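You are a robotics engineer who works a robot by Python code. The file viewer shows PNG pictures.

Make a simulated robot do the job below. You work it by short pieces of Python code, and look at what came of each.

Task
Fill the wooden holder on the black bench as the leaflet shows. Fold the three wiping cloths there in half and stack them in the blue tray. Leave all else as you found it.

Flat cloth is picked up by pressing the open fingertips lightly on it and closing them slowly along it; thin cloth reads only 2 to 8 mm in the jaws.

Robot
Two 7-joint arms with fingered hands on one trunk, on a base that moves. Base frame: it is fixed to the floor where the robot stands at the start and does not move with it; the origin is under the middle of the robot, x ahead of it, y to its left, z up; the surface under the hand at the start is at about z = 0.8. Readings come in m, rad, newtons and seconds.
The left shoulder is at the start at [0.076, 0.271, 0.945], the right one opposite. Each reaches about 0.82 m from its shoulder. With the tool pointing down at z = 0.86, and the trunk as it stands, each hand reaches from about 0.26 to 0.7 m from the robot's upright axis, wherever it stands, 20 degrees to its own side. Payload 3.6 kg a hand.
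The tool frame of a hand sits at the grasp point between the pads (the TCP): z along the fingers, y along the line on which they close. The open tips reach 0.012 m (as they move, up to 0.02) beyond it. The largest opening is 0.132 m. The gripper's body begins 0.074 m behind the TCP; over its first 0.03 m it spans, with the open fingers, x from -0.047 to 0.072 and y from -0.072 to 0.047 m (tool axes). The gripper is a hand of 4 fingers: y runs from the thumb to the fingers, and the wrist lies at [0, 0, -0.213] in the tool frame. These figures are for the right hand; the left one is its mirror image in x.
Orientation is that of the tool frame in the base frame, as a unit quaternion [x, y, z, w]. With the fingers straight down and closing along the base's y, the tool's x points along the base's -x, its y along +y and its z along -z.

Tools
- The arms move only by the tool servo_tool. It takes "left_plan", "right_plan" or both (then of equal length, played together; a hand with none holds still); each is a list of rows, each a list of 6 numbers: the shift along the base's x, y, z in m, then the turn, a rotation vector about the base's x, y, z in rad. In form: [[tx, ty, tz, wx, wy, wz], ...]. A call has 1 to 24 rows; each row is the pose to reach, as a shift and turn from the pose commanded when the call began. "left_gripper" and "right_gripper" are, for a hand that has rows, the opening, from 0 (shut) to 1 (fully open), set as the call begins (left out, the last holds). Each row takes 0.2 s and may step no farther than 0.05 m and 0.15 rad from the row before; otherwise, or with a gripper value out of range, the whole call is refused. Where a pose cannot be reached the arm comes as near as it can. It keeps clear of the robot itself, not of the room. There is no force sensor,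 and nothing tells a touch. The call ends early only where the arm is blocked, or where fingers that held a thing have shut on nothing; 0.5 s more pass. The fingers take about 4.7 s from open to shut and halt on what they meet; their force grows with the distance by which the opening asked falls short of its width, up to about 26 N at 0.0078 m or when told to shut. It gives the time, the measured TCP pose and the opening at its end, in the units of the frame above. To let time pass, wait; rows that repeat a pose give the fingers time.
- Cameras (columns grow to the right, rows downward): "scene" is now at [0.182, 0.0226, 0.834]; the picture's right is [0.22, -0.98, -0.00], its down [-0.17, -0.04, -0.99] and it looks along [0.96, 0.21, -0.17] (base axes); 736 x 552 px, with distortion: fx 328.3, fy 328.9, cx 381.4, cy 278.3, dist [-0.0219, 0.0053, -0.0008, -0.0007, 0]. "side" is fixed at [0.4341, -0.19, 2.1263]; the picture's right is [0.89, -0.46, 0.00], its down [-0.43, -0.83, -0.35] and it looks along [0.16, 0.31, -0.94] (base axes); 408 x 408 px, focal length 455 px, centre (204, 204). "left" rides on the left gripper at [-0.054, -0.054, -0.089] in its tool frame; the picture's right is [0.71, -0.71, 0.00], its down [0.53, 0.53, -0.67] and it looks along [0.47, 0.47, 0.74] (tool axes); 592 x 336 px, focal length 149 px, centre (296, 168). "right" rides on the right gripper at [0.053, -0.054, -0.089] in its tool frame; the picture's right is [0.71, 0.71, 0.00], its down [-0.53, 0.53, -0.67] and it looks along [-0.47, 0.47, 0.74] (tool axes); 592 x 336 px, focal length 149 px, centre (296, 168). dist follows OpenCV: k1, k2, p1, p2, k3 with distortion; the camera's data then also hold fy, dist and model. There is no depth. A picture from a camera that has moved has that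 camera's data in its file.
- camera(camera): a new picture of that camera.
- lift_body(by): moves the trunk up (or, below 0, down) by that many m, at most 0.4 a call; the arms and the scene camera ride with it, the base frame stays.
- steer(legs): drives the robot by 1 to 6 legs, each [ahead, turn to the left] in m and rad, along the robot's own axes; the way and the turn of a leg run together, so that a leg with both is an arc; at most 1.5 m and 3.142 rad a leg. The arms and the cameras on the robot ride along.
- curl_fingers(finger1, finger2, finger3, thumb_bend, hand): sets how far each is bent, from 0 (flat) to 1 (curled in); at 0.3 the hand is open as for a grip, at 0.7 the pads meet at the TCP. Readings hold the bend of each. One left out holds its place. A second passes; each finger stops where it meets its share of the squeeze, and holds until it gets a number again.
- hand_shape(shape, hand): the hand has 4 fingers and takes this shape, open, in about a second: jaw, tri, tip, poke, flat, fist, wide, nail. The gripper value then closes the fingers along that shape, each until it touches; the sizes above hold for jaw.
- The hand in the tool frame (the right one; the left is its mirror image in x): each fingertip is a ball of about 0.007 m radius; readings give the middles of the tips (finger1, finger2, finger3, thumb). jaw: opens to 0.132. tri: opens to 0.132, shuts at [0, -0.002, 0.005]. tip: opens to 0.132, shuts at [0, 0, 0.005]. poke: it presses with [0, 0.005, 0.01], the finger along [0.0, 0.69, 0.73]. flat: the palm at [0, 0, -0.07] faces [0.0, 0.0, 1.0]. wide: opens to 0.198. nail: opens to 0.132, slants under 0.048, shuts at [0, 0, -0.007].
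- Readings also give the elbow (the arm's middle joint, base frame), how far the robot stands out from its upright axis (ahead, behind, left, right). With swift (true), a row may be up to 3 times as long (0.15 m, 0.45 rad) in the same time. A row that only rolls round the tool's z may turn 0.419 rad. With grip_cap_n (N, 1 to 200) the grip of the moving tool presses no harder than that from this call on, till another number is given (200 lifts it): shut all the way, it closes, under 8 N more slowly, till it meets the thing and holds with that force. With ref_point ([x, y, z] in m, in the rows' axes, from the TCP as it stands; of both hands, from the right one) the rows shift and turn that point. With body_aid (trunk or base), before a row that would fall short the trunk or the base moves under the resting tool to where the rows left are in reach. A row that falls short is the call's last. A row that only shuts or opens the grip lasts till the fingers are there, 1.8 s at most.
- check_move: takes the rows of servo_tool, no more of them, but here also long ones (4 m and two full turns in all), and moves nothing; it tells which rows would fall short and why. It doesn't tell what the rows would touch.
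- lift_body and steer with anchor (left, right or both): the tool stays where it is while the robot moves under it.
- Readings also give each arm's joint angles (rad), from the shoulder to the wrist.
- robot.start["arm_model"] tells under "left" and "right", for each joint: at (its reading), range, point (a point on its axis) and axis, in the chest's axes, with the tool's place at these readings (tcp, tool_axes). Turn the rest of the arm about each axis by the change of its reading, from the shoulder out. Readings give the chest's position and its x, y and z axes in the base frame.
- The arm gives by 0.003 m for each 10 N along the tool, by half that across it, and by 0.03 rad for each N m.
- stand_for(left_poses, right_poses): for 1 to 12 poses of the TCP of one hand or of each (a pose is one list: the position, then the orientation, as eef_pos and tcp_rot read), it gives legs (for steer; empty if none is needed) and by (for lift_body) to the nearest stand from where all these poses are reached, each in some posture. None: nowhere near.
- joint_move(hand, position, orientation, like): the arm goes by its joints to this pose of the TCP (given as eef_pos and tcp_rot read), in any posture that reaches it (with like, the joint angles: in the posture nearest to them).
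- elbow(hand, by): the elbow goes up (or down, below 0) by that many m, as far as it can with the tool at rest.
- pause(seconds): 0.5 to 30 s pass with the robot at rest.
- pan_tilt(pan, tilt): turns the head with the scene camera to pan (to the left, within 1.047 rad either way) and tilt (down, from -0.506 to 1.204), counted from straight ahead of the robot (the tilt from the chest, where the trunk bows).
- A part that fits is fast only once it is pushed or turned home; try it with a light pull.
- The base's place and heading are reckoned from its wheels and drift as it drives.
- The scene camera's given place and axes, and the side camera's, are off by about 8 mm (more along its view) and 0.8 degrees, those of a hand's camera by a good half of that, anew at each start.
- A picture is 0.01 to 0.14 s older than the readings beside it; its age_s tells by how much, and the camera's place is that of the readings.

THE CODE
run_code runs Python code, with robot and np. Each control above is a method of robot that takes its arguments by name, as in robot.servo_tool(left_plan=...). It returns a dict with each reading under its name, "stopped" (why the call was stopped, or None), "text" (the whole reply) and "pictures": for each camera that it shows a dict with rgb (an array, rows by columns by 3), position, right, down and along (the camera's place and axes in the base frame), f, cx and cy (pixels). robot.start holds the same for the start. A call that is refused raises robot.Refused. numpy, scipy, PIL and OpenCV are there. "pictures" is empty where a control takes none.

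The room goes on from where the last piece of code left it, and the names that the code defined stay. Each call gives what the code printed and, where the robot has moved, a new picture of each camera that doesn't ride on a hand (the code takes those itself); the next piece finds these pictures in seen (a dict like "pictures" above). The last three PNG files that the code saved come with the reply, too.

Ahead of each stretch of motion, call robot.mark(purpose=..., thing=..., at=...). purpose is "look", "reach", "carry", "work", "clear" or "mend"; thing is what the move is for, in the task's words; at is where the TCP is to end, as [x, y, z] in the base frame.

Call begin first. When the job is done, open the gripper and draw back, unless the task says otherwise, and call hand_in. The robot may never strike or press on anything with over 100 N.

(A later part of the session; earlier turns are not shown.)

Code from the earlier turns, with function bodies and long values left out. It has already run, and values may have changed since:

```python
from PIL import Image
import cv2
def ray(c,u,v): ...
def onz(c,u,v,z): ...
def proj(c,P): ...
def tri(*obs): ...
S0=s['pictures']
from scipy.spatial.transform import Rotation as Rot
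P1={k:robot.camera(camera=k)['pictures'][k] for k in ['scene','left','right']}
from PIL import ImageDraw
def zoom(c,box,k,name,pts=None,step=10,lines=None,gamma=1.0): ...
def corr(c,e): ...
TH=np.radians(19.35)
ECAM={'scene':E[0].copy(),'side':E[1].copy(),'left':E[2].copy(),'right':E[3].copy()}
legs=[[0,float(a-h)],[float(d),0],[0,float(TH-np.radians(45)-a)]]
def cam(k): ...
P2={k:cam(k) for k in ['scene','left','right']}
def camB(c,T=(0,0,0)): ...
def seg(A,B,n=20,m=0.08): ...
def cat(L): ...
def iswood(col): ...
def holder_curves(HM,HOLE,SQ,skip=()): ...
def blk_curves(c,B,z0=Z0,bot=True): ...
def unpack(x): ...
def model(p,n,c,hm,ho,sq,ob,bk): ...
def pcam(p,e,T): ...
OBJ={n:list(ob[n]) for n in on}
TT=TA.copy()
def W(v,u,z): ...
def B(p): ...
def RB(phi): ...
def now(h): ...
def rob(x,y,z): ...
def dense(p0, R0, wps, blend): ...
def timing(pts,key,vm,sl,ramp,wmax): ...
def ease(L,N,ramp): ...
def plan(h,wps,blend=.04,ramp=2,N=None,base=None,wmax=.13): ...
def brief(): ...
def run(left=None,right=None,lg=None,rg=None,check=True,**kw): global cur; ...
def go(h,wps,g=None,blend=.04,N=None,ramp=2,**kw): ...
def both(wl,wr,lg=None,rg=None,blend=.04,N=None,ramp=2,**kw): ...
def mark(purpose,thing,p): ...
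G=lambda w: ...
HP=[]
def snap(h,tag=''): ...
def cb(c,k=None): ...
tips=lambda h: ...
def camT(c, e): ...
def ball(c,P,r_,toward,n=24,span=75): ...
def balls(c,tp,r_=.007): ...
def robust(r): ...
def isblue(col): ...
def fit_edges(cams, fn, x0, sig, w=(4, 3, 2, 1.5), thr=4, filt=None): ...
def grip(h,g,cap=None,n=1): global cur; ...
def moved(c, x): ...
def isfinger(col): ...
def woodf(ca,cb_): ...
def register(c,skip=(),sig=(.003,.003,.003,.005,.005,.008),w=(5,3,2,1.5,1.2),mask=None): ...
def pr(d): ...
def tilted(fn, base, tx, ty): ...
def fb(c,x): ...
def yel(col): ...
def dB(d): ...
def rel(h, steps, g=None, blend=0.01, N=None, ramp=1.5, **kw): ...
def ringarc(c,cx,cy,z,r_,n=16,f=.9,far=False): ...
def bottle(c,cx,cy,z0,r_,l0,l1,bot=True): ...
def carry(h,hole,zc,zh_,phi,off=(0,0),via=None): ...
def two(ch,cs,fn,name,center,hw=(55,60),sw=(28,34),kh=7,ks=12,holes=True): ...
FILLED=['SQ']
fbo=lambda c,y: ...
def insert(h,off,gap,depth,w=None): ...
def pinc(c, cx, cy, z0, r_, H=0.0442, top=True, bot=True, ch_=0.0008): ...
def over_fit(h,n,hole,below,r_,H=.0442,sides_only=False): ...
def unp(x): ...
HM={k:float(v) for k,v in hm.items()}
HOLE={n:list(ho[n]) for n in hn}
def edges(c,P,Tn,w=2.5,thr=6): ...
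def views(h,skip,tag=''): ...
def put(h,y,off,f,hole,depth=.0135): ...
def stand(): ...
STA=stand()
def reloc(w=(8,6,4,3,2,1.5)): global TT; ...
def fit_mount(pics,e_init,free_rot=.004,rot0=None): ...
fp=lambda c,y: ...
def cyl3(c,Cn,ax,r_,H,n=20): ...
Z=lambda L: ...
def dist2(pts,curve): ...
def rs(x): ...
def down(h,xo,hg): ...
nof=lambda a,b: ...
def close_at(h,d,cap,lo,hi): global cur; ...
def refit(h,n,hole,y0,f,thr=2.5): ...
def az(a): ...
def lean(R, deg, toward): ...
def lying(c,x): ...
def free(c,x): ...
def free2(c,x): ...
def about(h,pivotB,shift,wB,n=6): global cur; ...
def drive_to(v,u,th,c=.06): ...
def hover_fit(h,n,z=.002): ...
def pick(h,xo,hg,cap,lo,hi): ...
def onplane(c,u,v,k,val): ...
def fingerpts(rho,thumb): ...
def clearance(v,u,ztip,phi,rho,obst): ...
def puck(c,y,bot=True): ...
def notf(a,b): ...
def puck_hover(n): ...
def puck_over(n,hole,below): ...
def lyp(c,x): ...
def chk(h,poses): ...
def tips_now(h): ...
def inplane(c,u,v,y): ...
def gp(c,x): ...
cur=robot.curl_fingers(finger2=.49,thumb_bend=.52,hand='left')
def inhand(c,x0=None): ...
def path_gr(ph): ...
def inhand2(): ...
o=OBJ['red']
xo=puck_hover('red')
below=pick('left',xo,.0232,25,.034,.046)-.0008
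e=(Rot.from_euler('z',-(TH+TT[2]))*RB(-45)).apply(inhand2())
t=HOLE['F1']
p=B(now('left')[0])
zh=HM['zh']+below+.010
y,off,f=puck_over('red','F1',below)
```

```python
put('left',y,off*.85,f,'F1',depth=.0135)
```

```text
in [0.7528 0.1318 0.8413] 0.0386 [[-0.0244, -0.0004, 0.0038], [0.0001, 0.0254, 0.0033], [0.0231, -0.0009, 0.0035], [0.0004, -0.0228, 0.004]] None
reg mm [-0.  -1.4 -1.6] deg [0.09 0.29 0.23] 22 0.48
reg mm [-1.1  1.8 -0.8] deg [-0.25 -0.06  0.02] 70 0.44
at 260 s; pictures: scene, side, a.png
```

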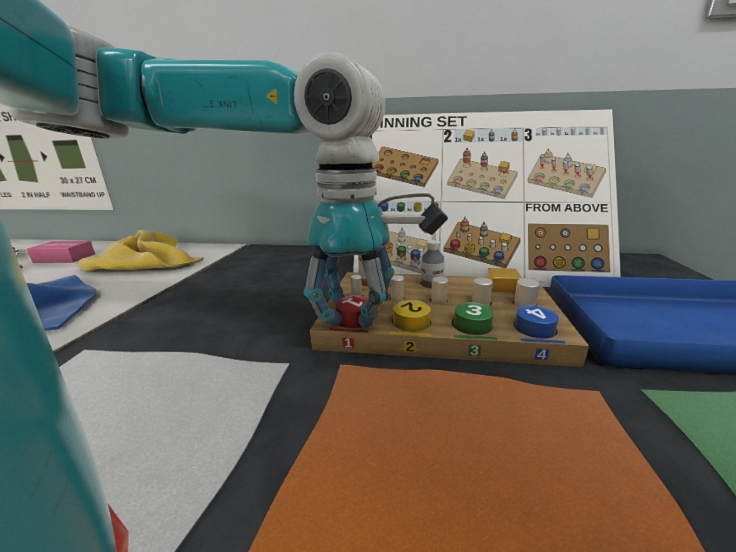

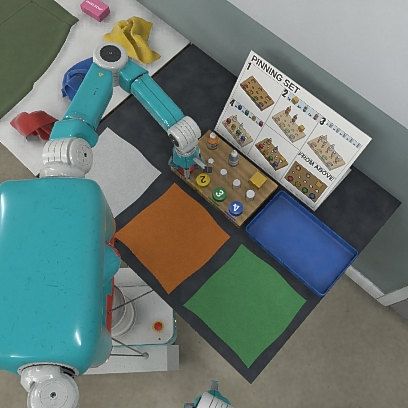

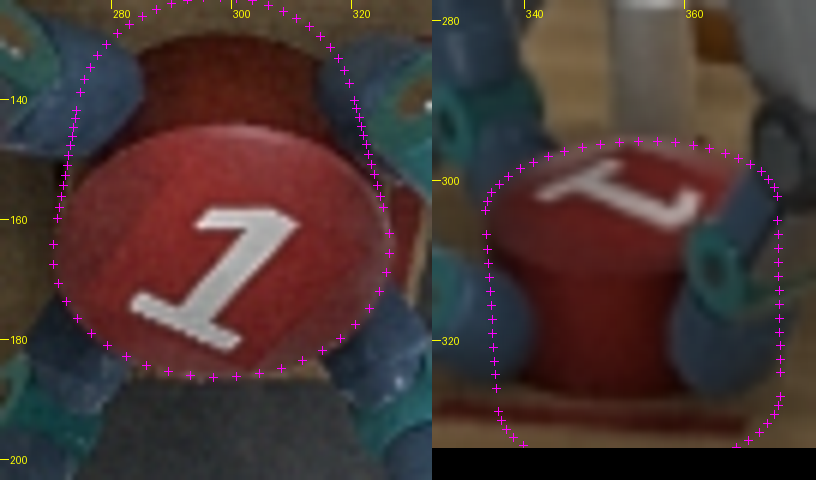

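```python
mark('clear','red puck 1',W(*HOLE['F1'][:2],.90))
grip('left',G(.052),cap=25);print(cur['left_width']);FILLED.append('F1')
cr=snap('right','legs');Image.fromarray(cr['rgb']).resize((1480,840),Image.BICUBIC).save('a.png')
cd=cam('side');zoom(cd,(60,220,300,408),6,'b.png',step=20,gamma=.7)
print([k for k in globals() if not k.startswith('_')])
```

```text
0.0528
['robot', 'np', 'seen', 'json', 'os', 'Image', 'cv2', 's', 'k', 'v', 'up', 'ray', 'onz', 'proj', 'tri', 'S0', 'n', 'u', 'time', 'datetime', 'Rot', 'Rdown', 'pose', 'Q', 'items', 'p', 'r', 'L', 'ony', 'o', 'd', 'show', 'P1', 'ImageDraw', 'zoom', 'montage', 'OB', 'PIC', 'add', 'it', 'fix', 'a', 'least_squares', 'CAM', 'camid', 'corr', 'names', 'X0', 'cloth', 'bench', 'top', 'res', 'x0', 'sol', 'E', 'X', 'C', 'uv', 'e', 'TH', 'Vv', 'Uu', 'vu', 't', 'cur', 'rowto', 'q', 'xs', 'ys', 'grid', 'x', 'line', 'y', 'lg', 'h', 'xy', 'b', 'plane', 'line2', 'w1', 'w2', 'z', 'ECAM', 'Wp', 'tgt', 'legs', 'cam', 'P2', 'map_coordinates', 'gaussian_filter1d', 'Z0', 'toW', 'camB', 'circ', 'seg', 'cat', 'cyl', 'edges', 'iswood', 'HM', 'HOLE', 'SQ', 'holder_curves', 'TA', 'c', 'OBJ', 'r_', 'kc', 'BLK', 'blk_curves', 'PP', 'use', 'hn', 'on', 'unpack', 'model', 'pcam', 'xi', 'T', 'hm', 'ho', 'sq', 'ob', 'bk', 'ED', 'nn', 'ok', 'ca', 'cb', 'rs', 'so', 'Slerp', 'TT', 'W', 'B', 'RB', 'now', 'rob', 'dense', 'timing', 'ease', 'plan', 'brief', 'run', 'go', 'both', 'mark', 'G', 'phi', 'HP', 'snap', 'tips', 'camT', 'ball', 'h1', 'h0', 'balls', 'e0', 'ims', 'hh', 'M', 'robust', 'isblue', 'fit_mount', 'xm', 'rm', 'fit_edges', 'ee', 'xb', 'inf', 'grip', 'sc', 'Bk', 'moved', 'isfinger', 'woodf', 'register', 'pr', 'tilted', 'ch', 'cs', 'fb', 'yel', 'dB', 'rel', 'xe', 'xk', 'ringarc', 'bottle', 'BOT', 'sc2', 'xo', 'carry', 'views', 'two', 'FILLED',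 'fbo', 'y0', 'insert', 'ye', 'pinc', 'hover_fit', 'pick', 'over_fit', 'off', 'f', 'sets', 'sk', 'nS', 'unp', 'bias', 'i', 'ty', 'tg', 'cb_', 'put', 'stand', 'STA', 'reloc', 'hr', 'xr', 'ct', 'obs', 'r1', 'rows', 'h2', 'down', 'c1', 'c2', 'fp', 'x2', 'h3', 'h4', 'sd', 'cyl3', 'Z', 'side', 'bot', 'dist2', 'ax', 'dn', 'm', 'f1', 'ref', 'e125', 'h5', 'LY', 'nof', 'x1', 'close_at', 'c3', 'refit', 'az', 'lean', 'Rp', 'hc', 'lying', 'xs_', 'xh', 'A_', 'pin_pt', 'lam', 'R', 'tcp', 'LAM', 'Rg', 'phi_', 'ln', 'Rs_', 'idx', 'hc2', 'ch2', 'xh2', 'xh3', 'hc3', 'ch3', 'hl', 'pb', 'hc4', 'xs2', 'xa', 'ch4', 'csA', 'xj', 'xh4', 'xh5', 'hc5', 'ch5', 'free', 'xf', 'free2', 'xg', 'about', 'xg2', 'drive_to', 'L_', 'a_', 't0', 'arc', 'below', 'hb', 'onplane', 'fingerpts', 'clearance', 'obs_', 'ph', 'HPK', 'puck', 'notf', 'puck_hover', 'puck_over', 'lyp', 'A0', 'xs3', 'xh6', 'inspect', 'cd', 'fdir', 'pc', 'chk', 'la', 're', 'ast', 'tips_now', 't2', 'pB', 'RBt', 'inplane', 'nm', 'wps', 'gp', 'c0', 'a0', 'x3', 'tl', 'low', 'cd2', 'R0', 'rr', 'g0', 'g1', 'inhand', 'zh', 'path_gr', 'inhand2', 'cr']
at 261 s; pictures: scene, side, a.png, b.png
```

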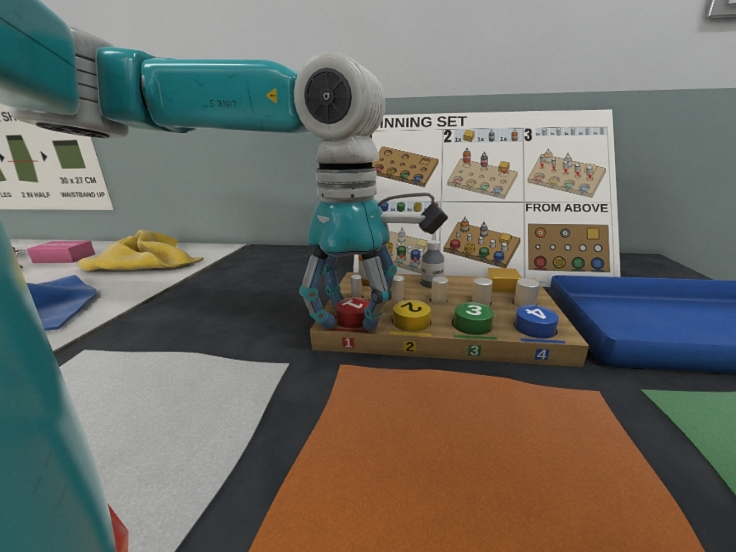

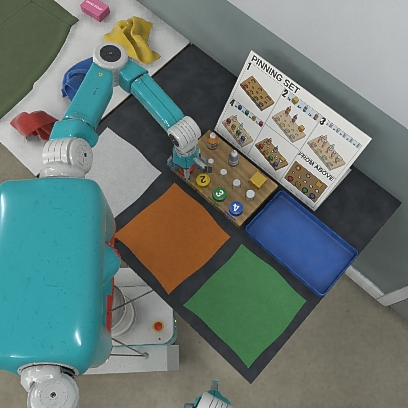

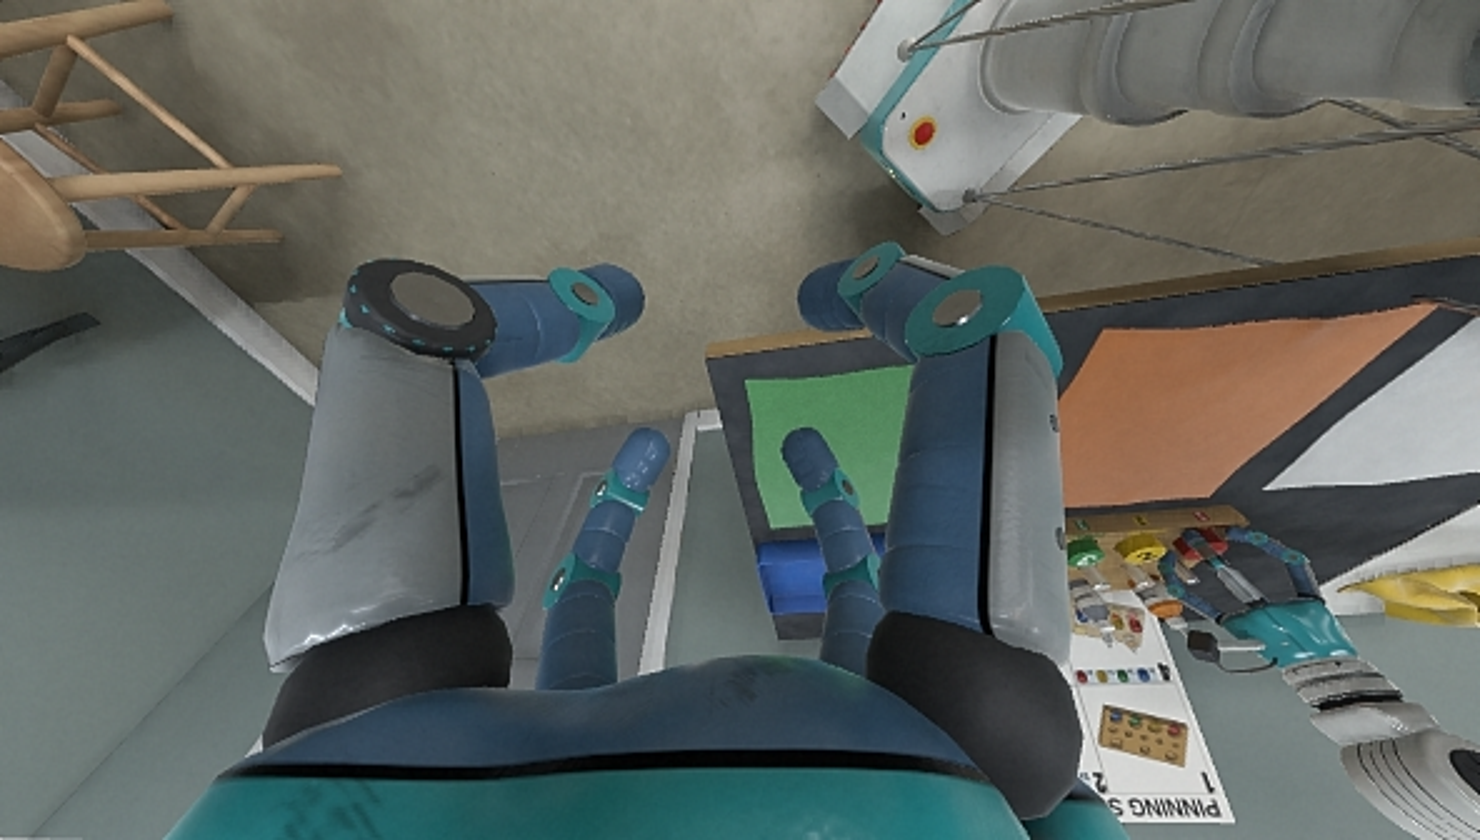

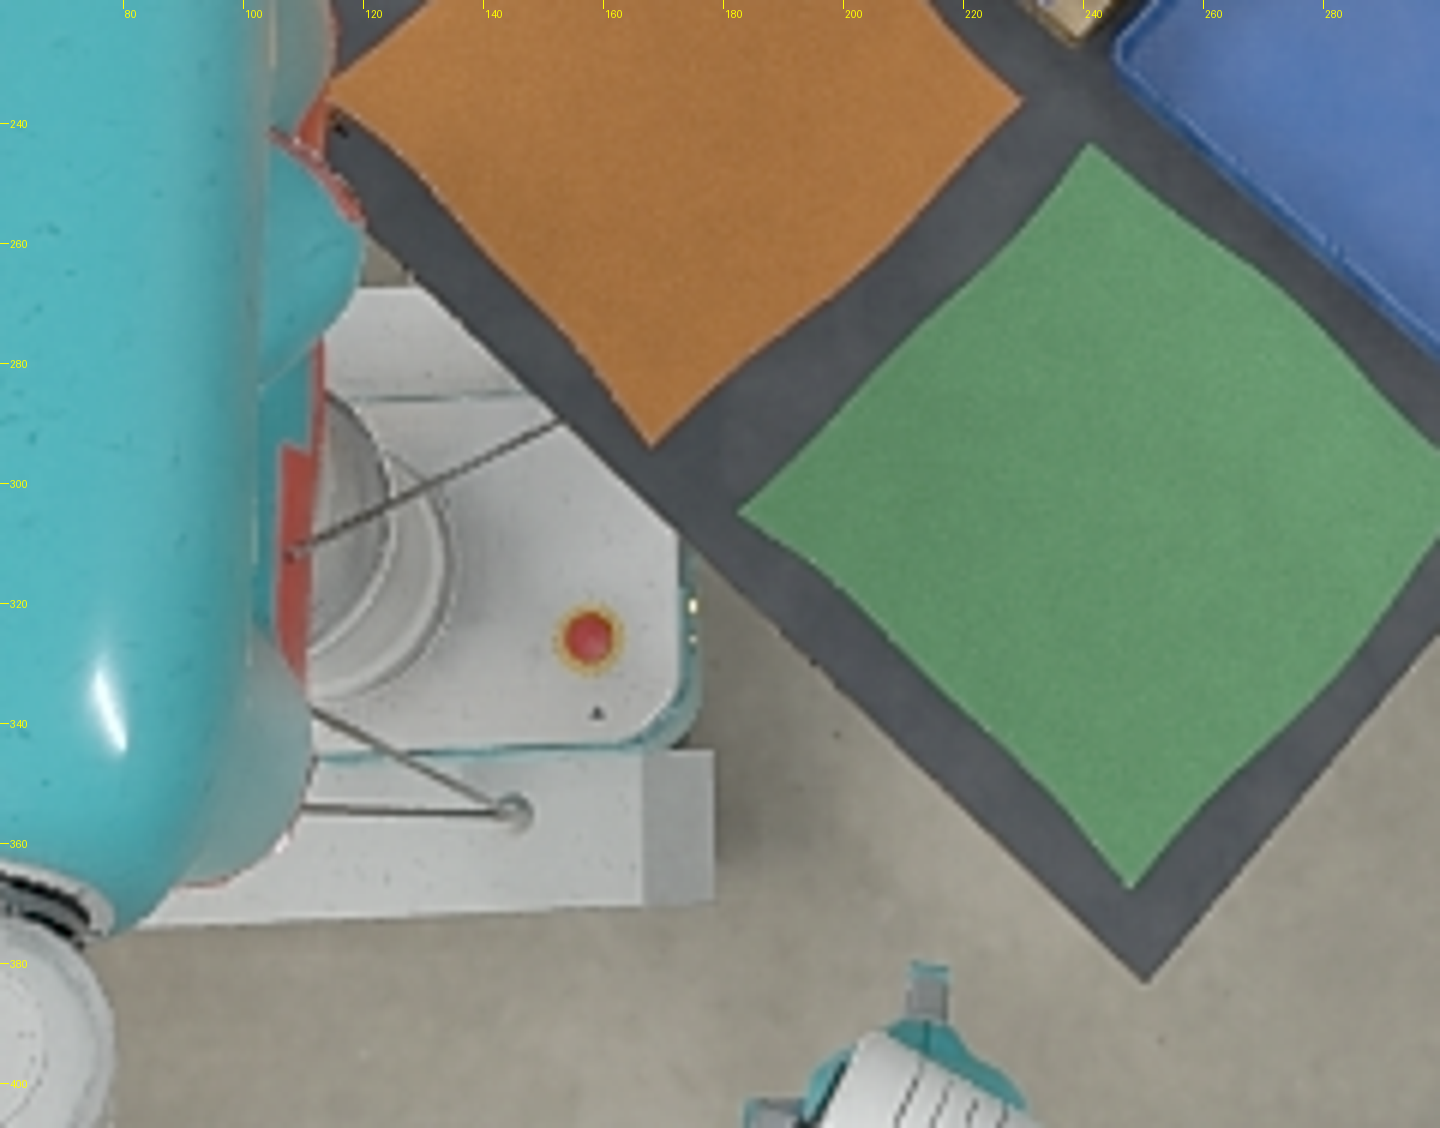

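```python
print(type(S0),list(S0) if isinstance(S0,dict) else None,type(P1),list(P1),list(P2))
print([(i,c['hand'],c['tag']) for i,c in enumerate(HP)][:14])
ims=[robot.start['pictures'][k]['rgb'] for k in('left','right') if k in robot.start['pictures']]
if ims: Image.fromarray(np.concatenate(ims,0)).resize((1184,672*len(ims)),Image.BICUBIC).save('a.png')
Image.fromarray(robot.start['pictures']['scene']['rgb']).resize((1104,828),Image.BICUBIC).save('b.png')
Image.fromarray(robot.start['pictures']['side']['rgb']).resize((1020,1020),Image.BICUBIC).save('c.png')
crb=cb(cr)
for nm,(u,v),z in (('stool leg1',(340,172),0),('stool leg2',(280,237),0),('stool leg3',(170,18),0),('stool leg4',(120,108),0),('wall/floor a',(315,380),0),('wall b',(690,412),0),('door',(500,437),0)):
    print(nm,onz(crb,u/2.5,v/2.5,z))
print(stand())
```

```text
<class 'dict'> ['scene', 'right', 'left', 'side'] <class 'dict'> ['scene', 'left', 'right', 'side'] ['scene', 'left', 'right']
[(0, 'left', 'blk hover'), (1, 'left', 'blk grip'), (2, 'left', 'blk over'), (3, 'left', 'blk in'), (4, 'left', 'grey hover'), (5, 'left', 'grey grip'), (6, 'left', 'grey over'), (7, 'left', 'grey in'), (8, 'left', 'oil hover'), (9, 'left', 'oil over'), (10, 'left', 'oil in'), (11, 'left', 'p5 hover'), (12, 'left', 'p5 over'), (13, 'left', 'p5 over')]
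stool leg1 [ 0.2346 -1.3703  0.    ]
stool leg2 [ 0.3394 -1.6633  0.    ]
stool leg3 [-0.0459 -1.4837  0.    ]
stool leg4 [ 0.0503 -1.758   0.    ]
wall/floor a [ 0.7703 -2.0058  0.    ]
wall b [ 1.1224 -0.708   0.    ]
door [ 1.1352 -1.5109  0.    ]
(np.float64(0.25732776396094215), np.float64(0.10004078141440424), np.float64(-44.515847677672))
at 261 s; pictures: a.png, b.png, c.png
```

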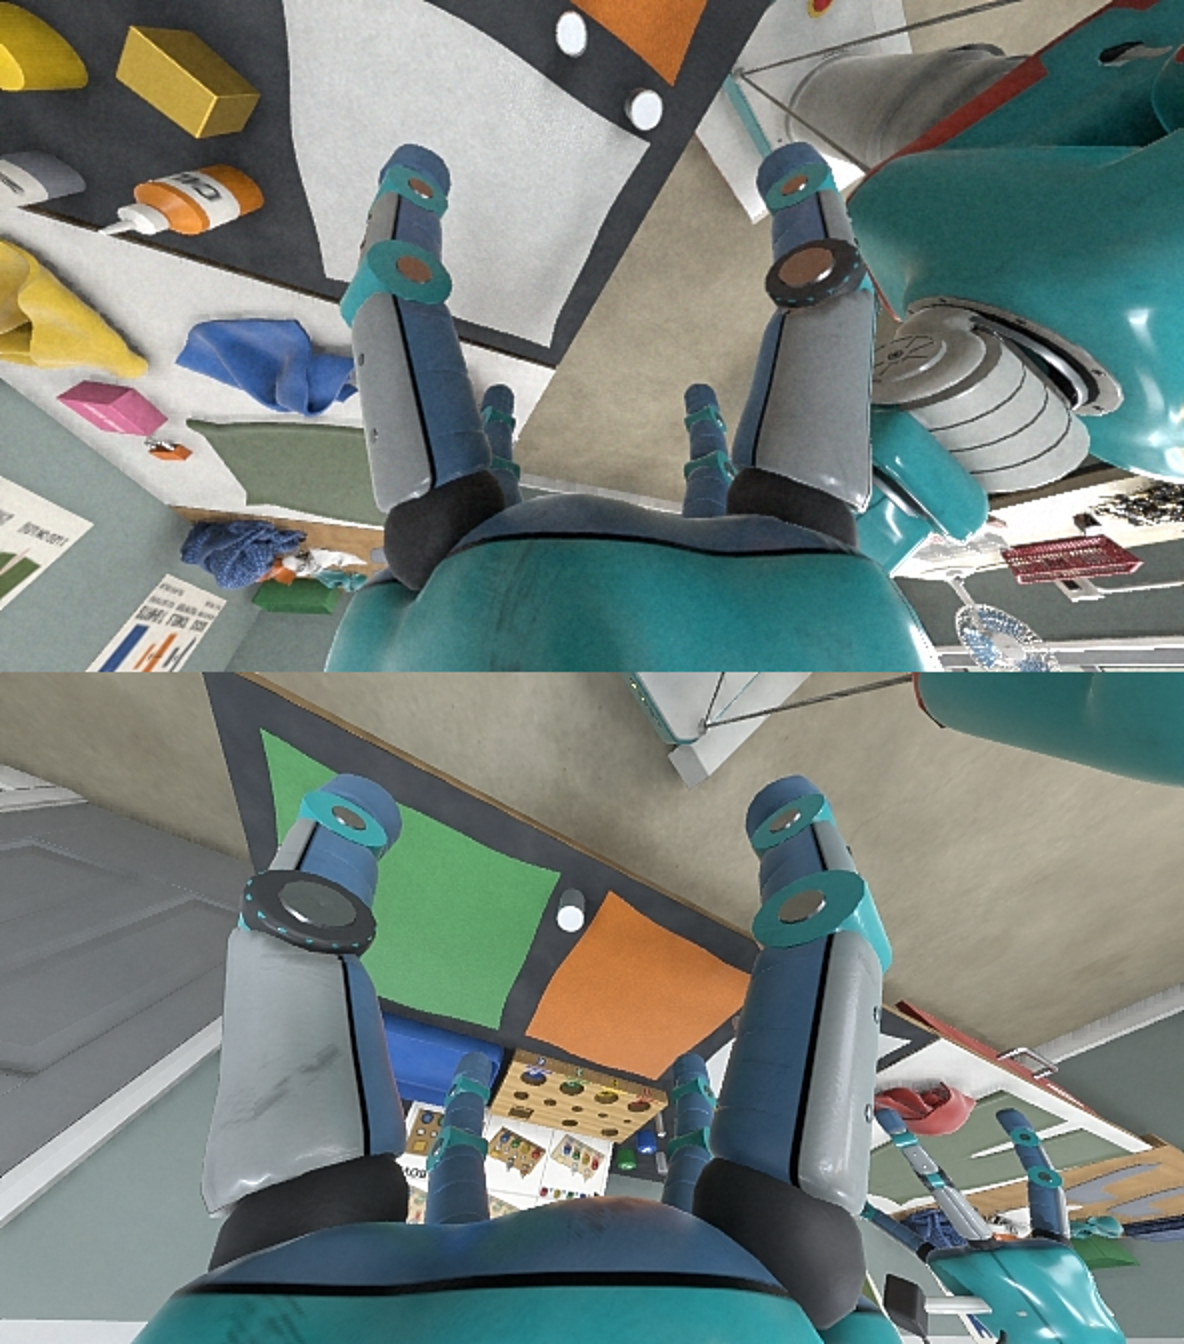

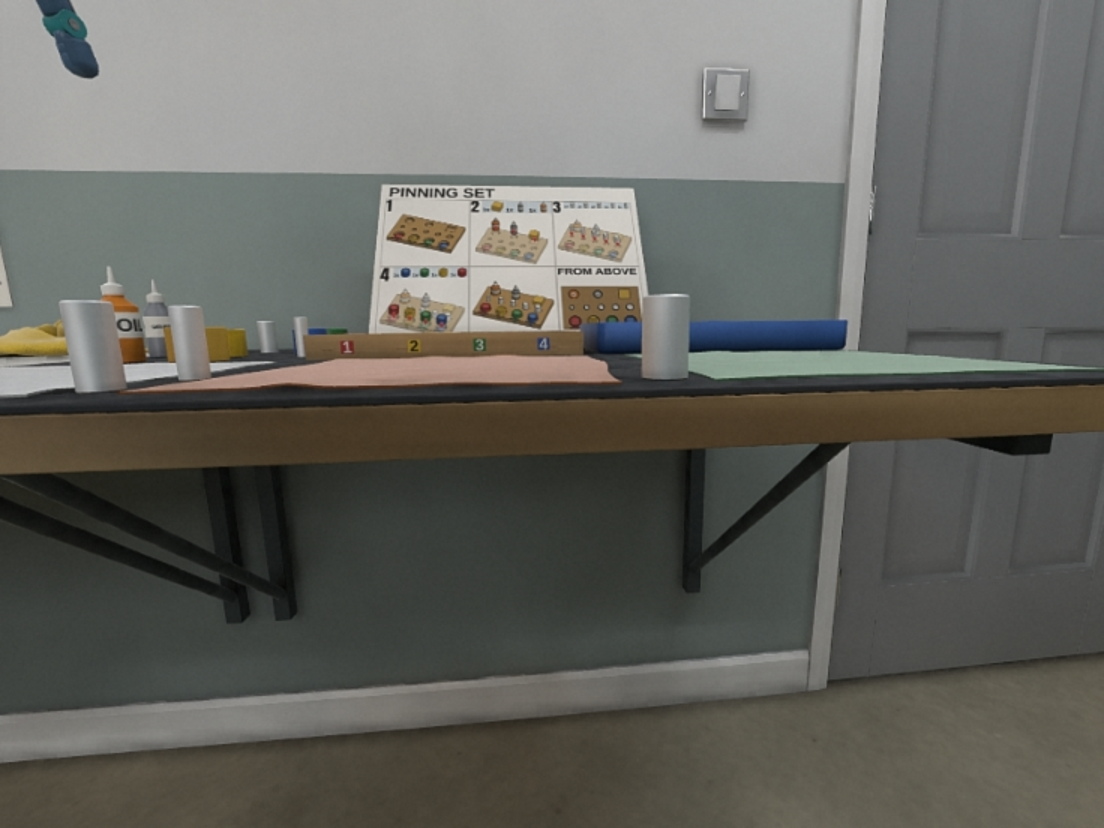

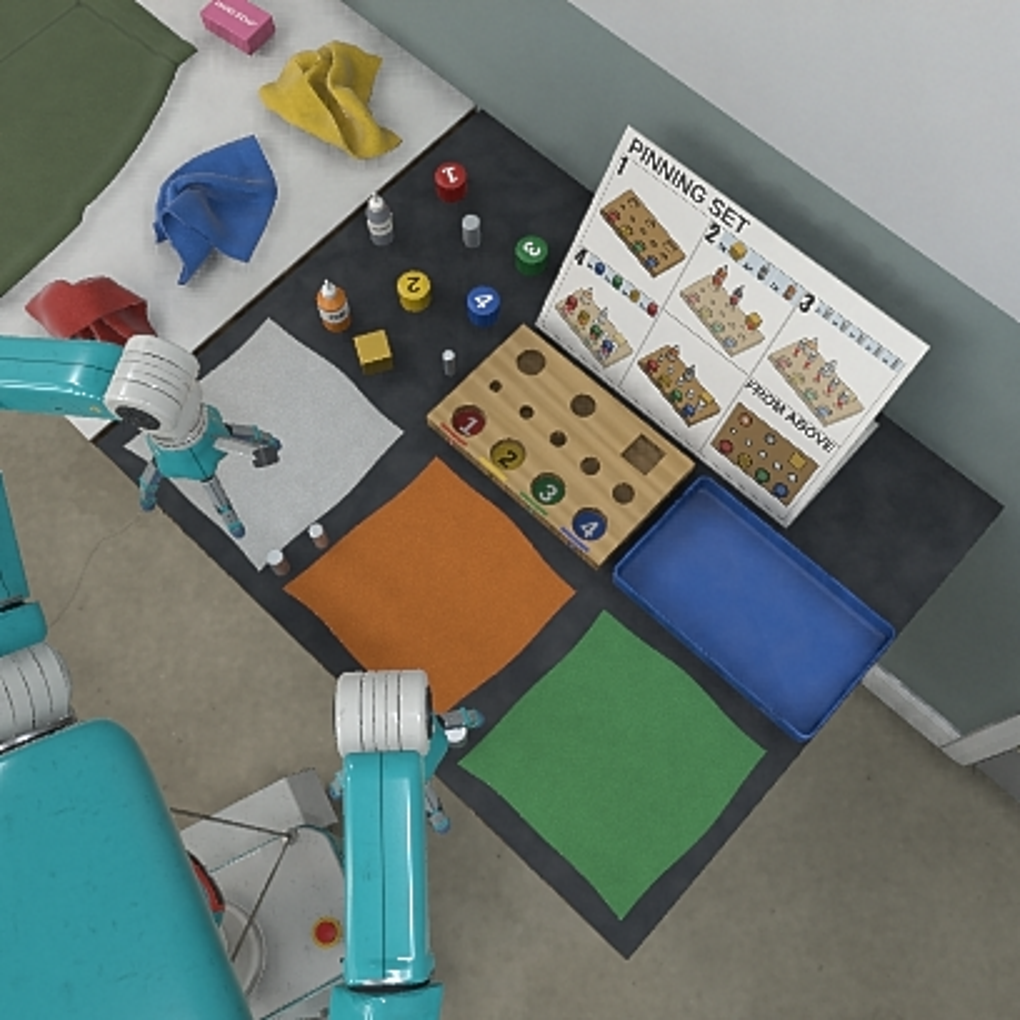

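```python
cd=cam('side');cs=cam('scene')
sideB=lambda c:camB(corr(c,ECAM['side']),(0,0,0))
def ortho(c,v0,v1,u0,u1,z,k=2000):
    # top view: far (v) up, left (u) to the left
    vs=np.arange(v1,v0,-1/k);us=np.arange(u1,u0,-1/k);V,U=np.meshgrid(vs,us,indexing='ij')
    P=np.c_[V.ravel(),U.ravel(),np.full(V.size,z)];q=proj(c,P).astype(np.float32)
    behind=((P-c['position'])@c['along']<=.01);q[behind]=-10
    im=cv2.remap(c['rgb'],q[:,0].reshape(V.shape),q[:,1].reshape(V.shape),cv2.INTER_CUBIC)
    im=Image.fromarray(im);d=ImageDraw.Draw(im);st=.05 if (v1-v0)>.25 else .02
    for a in np.arange(np.ceil(v0/st)*st,v1,st): Y=(v1-a)*k;d.line([0,Y,10,Y],fill=(255,255,0));d.text((12,Y-5),'%.2f'%a,fill=(255,255,0))
    for a in np.arange(np.ceil(u0/st)*st,u1,st): X=(u1-a)*k;d.line([X,0,X,10],fill=(255,255,0));d.text((X-10,12),'%.2f'%a,fill=(255,255,0))
    im.info['f']=lambda v,u:((u1-u)*k,(v1-v)*k)
    return im
ortho(sideB(cd),.70,.95,-.47,-.08,.834,3000).save('a.png')
ortho(cb(cs,'scene'),.70,.95,-.47,-.08,.834,3000).save('b.png')
ortho(sideB(cd),.39,.95,-.47,.49,.801,1500).save('c.png')
```

```text
at 261 s; pictures: a.png, b.png, c.png
```

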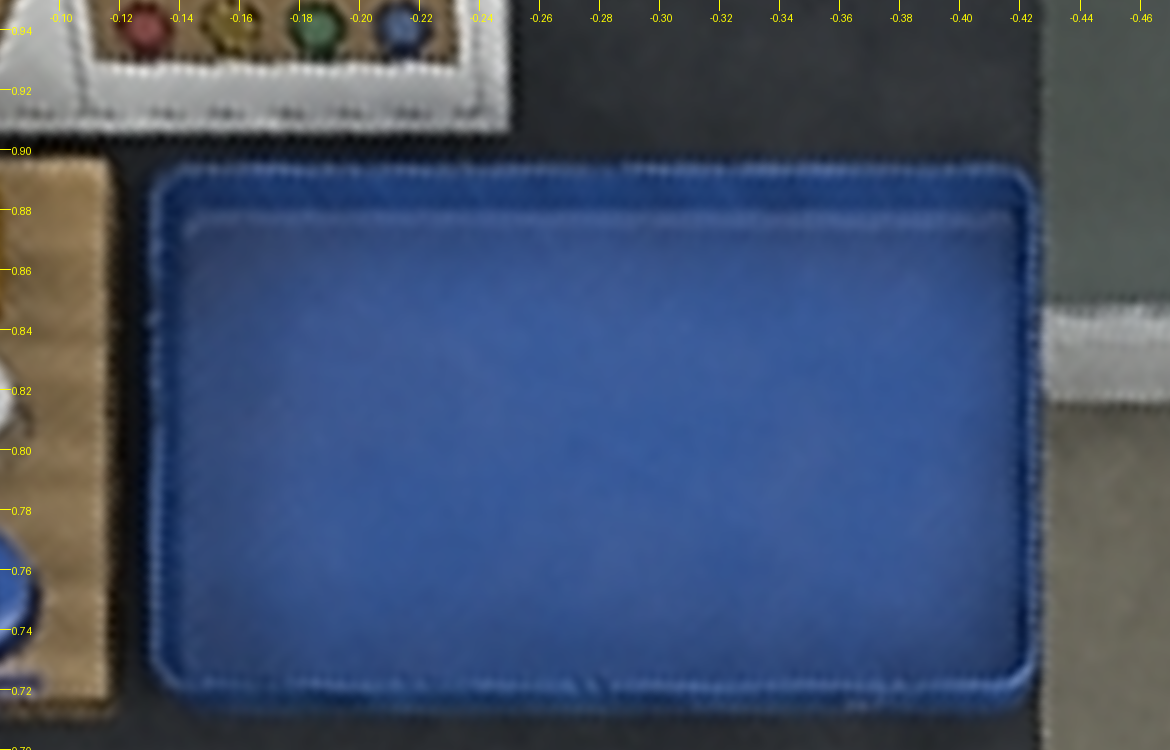

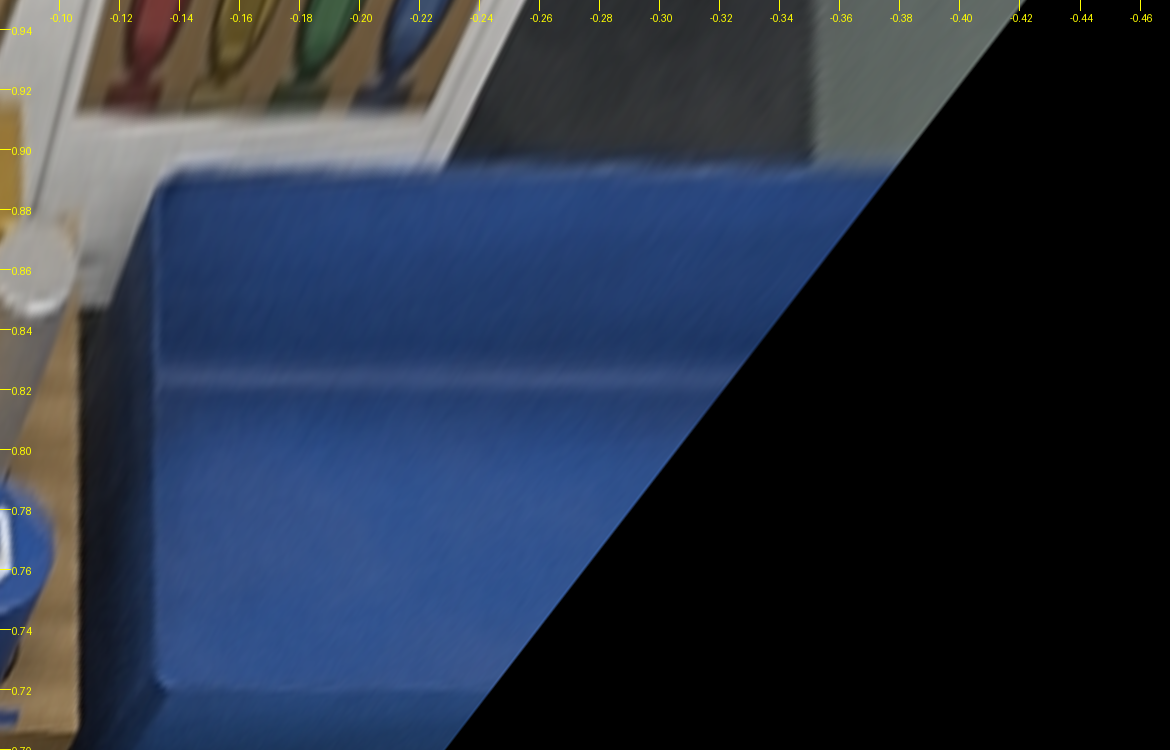

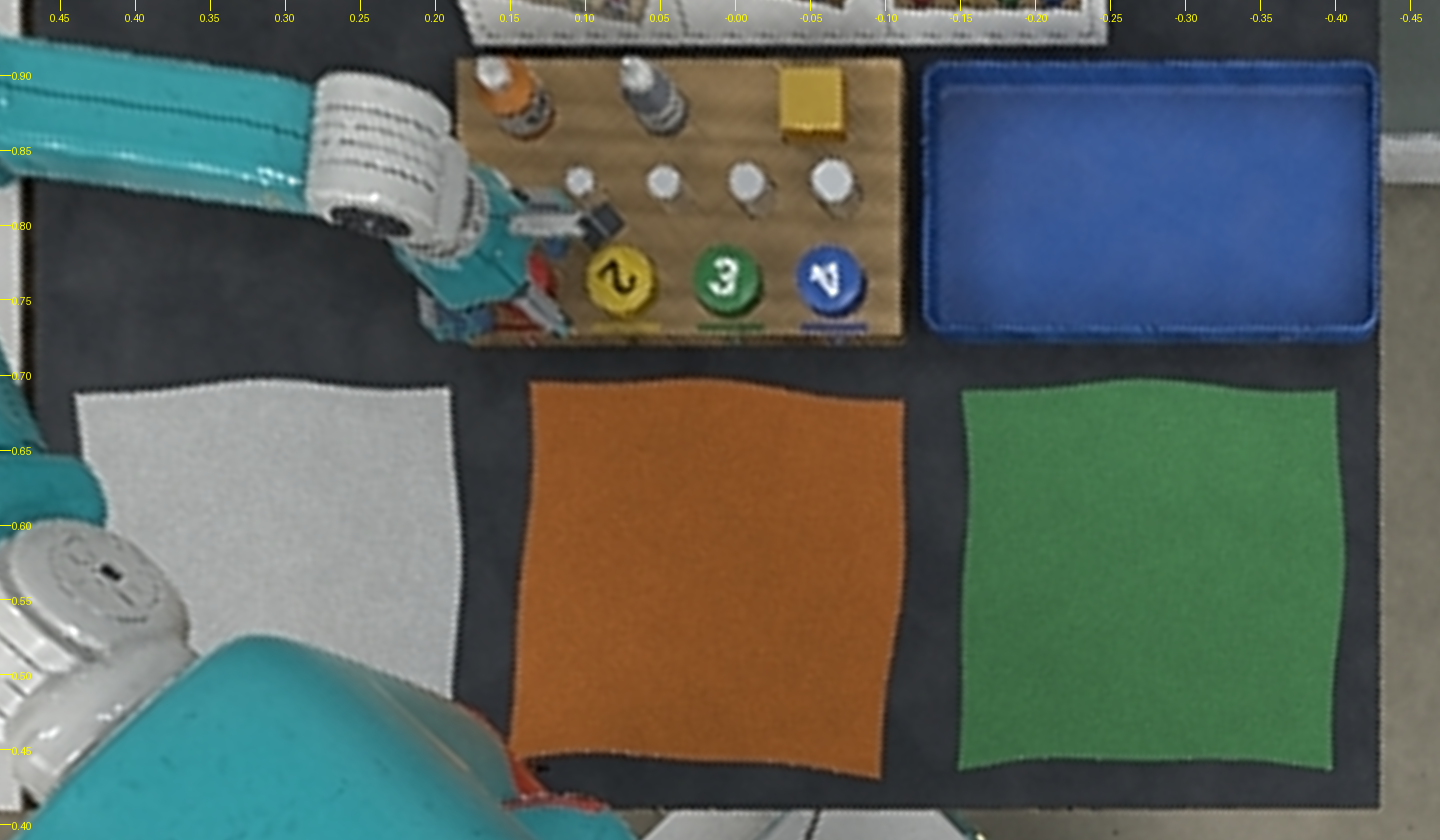

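```python
TRAY=dict(v0=.724,v1=.891,u0=-.422,u1=-.135,rim=.834,floor=.803);UT=-.2785
def PB(v,u,z,phi=90,ln=0,to=180): return (np.array([v,u,z]),phi,ln,to)
def pose_at(S,P):
    # world pose that has, from the present stand, the same place on the robot as bench pose P has from stand S
    p,phi,ln,to=P;S0_=stand();dth=S0_[2]-S[2];Rz=Rot.from_euler('z',dth,degrees=True)
    q=Rz.apply(p-[S[0],S[1],0])+[S0_[0],S0_[1],0]
    return W(*q),lean(RB(phi+dth),ln,to+dth)
def chk2(seq):
    a={}
    for i,h in enumerate(('left','right')):
        p0,R0=now(h);rows=[];acc=None
        for S,PL,PR in seq:
            p,R=pose_at(S,(PL,PR)[i]);rows.append(list(map(float,np.r_[p-p0,(R*R0.inv()).as_rotvec()])))
        a[h+'_plan']=rows
    t=robot.check_move(**a)['text'];return t.split('left fingertips')[0].strip()[:420]
def pickseq(S,vm,uc,half=.10): return [(S,PB(vm,uc+half,z),PB(vm,uc-half,z)) for z in (.87,.812,.96)]
def trayseq(S,ln=40): return [(S,PB(v,UT+.1,z,90,ln),PB(v,UT-.1,z,90,ln)) for v,z in ((.87,.96),(.86,.91),(.77,.852),(.72,.88))]
Sw=(.25,.046,30)
pre=[(stand(),PB(.72,.08,.92,-30),PB(.36,-.33,.98,-30))]
print('white',chk2(pre+pickseq(Sw,.563,.314)))
for St in ((.26,-.02,-12),(.26,-.02,-20),(.25,-.04,-12),(.26,.02,-20),(.26,.05,-22)):
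    print(St,'tray',chk2(pre+pickseq(Sw,.563,.314)[2:]+trayseq(St)))
    print(St,'green',chk2(pre+pickseq(Sw,.563,.314)[2:]+pickseq(St,.565,-.276)))
    print(St,'orange',chk2(pre+pickseq(Sw,.563,.314)[2:]+pickseq(St,.565,.02)))
```

```text
white every row is in reach
(0.26, -0.02, -12) tray every row is in reach
(0.26, -0.02, -12) green every row is in reach
(0.26, -0.02, -12) orange left hand would fall short: row 5 (row 5: joint 4, 6 at its end (1 is at the shoulder); short by 0.087 m and 0.0 rad; another posture of the arm reaches the last pose; with body_aid the robot looks for a place from which the rows are in reach)
(0.26, -0.02, -20) tray every row is in reach
(0.26, -0.02, -20) green every row is in reach
(0.26, -0.02, -20) orange left hand would fall short: row 3, 4, 5 (row 3: joint 4 at its end (1 is at the shoulder); short by 0.049 m and 0.157 rad; the last pose is in reach with the trunk moved by -0.05 m; with body_aid the robot looks for a place from which the rows are in reach)
(0.25, -0.04, -12) tray every row is in reach
(0.25, -0.04, -12) green every row is in reach
(0.25, -0.04, -12) orange left hand would fall short: row 5 (row 5: joint 4, 6 at its end (1 is at the shoulder); short by 0.087 m and 0.0 rad; another posture of the arm reaches the last pose; with body_aid the robot looks for a place from which the rows are in reach)
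(0.26, 0.02, -20) tray every row is in reach
(0.26, 0.02, -20) green every row is in reach
(0.26, 0.02, -20) orange left hand would fall short: row 3, 4, 5 (row 3: joint 4 at its end (1 is at the shoulder); short by 0.022 m and 0.087 rad; another posture of the arm reaches the last pose; with body_aid the robot looks for a place from which the rows are in reach)
(0.26, 0.05, -22) tray every row is in reach
(0.26, 0.05, -22) green every row is in reach
(0.26, 0.05, -22) orange left hand would fall short: row 3, 5 (row 3: joint 4, 6 at its end (1 is at the shoulder); short by 0.008 m and 0.035 rad; the last pose is in reach with the trunk moved by -0.05 m; with body_aid the robot looks for a place from which the rows are in reach)
at 261 s; pictures: scene, side
```

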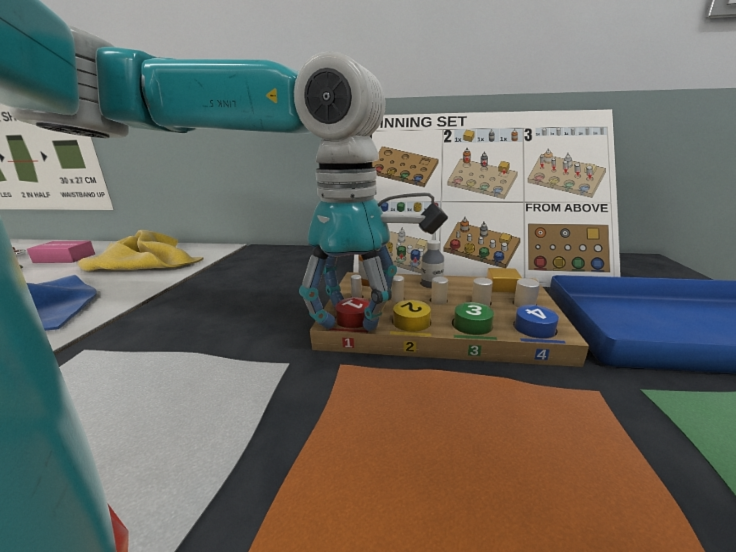

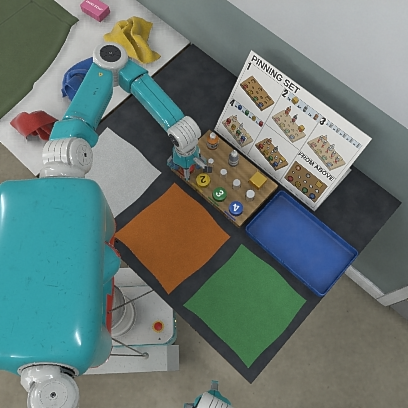

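```python
def St_of(th,c=.045,adv=0):
    S=stand();P=np.array(S[:2])+c*az(S[2])[:2];return (*(P+(adv-c)*az(th)[:2]),th)
for th in (-15,-20,-25,-30):
  for adv in (0,.03):
    St=St_of(th,adv=adv)
    print(np.round(St,3),'tray40',chk2(pre+pickseq(Sw,.563,.314)[2:]+trayseq(St))[:130])
    print(np.round(St,3),'tray48',chk2(pre+pickseq(Sw,.563,.314)[2:]+trayseq(St,48))[:130])
  St=St_of(th)
  print(np.round(St,3),'green',chk2(pre+pickseq(Sw,.563,.314)[2:]+pickseq(St,.565,-.276))[:130])
  o_=pickseq(St,.565,.02)[:2]+[(St,PB(.60,.11,.94),PB(.60,-.09,.94))]
  print(np.round(St,3),'orange',chk2(pre+pickseq(Sw,.563,.314)[2:]+o_)[:130])
```

```text
[  0.246   0.08  -15.   ] tray40 left hand would fall short: row 3, 4, 5, 6 (row 3: the arm would meet the robot's body; short by 0.044 m and 0.14 rad; the last po
[  0.246   0.08  -15.   ] tray48 left hand would fall short: row 3, 4, 5, 6 (row 3: the arm would meet the robot's body; short by 0.034 m and 0.122 rad; the last p
[  0.275   0.072 -15.   ] tray40 left hand would fall short: row 3, 4, 5, 6 (row 3: the arm would meet the robot's body; short by 0.026 m and 0.087 rad; the last p
[  0.275   0.072 -15.   ] tray48 left hand would fall short: row 3, 4, 5, 6 (row 3: the arm would meet the robot's body; short by 0.019 m and 0.07 rad; the last po
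[  0.246   0.08  -15.   ] green left hand would fall short: row 3, 4, 5 (row 3: the arm would meet the robot's body; short by 0.022 m and 0.052 rad; no clear post
[  0.246   0.08  -15.   ] orange every row is in reach
[  0.247   0.084 -20.   ] tray40 left hand would fall short: row 3, 4, 5 (row 3: the arm would meet the robot's body; short by 0.016 m and 0.07 rad; another postur
[  0.247   0.084 -20.   ] tray48 left hand would fall short: row 3, 4, 5 (row 3: the arm would meet the robot's body; short by 0.008 m and 0.035 rad; the last pose
[  0.275   0.074 -20.   ] tray40 every row is in reach
[  0.275   0.074 -20.   ] tray48 every row is in reach
[  0.247   0.084 -20.   ] green every row is in reach
[  0.247   0.084 -20.   ] orange every row is in reach
[  0.249   0.088 -25.   ] tray40 right hand would fall short: row 3, 4 (row 3: joint 7 at its end (1 is at the shoulder); short by 0.011 m and 0.035 rad; another p
[  0.249   0.088 -25.   ] tray48 every row is in reach
[  0.276   0.075 -25.   ] tray40 every row is in reach
[  0.276   0.075 -25.   ] tray48 every row is in reach
[  0.249   0.088 -25.   ] green every row is in reach
[  0.249   0.088 -25.   ] orange every row is in reach
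[  0.25    0.091 -30.   ] tray40 right hand would fall short: row 3, 4, 5 (row 3: joint 7 at its end (1 is at the shoulder); short by 0.03 m and 0.087 rad; another
[  0.25    0.091 -30.   ] tray48 right hand would fall short: row 3, 4 (row 3: joint 7 at its end (1 is at the shoulder); short by 0.014 m and 0.035 rad; another p
[  0.276   0.076 -30.   ] tray40 right hand would fall short: row 3, 4 (row 3: joint 7 at its end (1 is at the shoulder); short by 0.006 m and 0.017 rad; another p
[  0.276   0.076 -30.   ] tray48 every row is in reach
[  0.25    0.091 -30.   ] green every row is in reach
[  0.25    0.091 -30.   ] orange every row is in reach
at 261 s; pictures: scene, side
```

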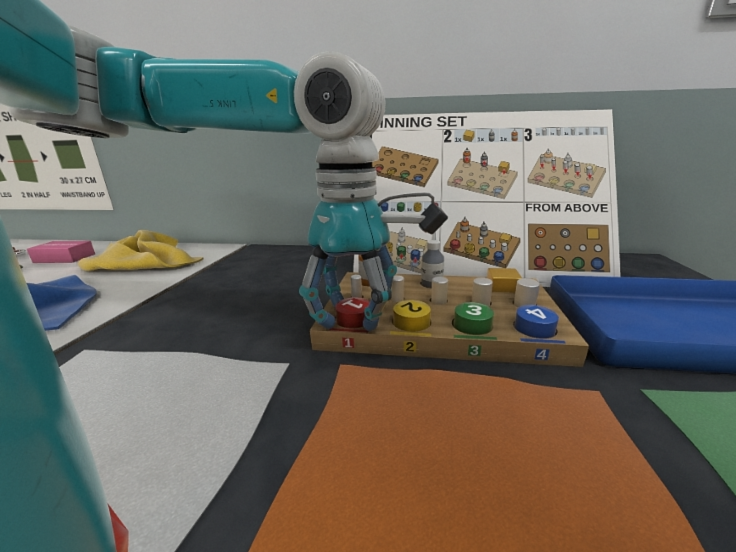

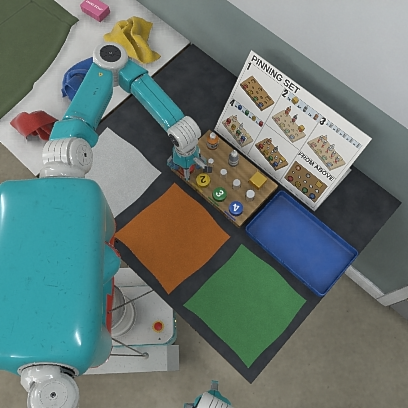

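```python
sb=sideB(cd)
def toRob(p,S=None):
    S=S or stand();return Rot.from_euler('z',-S[2],degrees=True).apply(np.array(p)-[S[0],S[1],0])
aR,e=tri((sb,145,355),(crb,905/2.5,50/2.5));print('anchor right',toRob(aR),e)
def planeof(c,a,b):
    o,d1=ray(c,*a);_,d2=ray(c,*b);n=np.cross(d1,d2);return n/np.linalg.norm(n),o
def line_at(p1,p2,z):
    A=np.array([p1[0],p2[0],[0,0,1]]);b=np.array([p1[0]@p1[1],p2[0]@p2[1],z]);return np.linalg.solve(A,b)
p1=planeof(sb,(153,289.5),(108,312));p2=planeof(crb,(970/2.5,197/2.5),(1480/2.5,130/2.5))
for z in (.25,.5,.7,.77,.8,.85): print('left-front rod',z,toRob(line_at(p1,p2,z)).round(3),line_at(p1,p2,z).round(3))
print('rod end',toRob(tri((sb,108,312),(crb,1480/2.5,130/2.5))[0]))
zoom(cr,(330,0,592,130),5.5,'a.png',step=20,gamma=.8)
print([k for k in ('STA','legs') ],STA,legs)
```

```text
anchor right [ 0.126  -0.1595  0.2403] [0.0005, 0.0005]
left-front rod 0.25 [0.186 0.107 0.25 ] [0.465 0.046 0.25 ]
left-front rod 0.5 [0.163 0.04  0.5  ] [0.401 0.014 0.5  ]
left-front rod 0.7 [ 0.144 -0.014  0.7  ] [ 0.35  -0.011  0.7  ]
left-front rod 0.77 [ 0.137 -0.033  0.77 ] [ 0.332 -0.02   0.77 ]
left-front rod 0.8 [ 0.134 -0.041  0.8  ] [ 0.324 -0.023  0.8  ]
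left-front rod 0.85 [ 0.129 -0.055  0.85 ] [ 0.311 -0.03   0.85 ]
rod end [ 0.1149 -0.0638  0.8646]
['STA', 'legs'] (np.float64(0.24808937259001942), np.float64(0.12530205866845), np.float64(-45.35013965361791)) [[0, 0.7615851322929363], [0.24809418668816044, 0], [0, -1.2092620854294818]]
at 261 s; pictures: a.png
```

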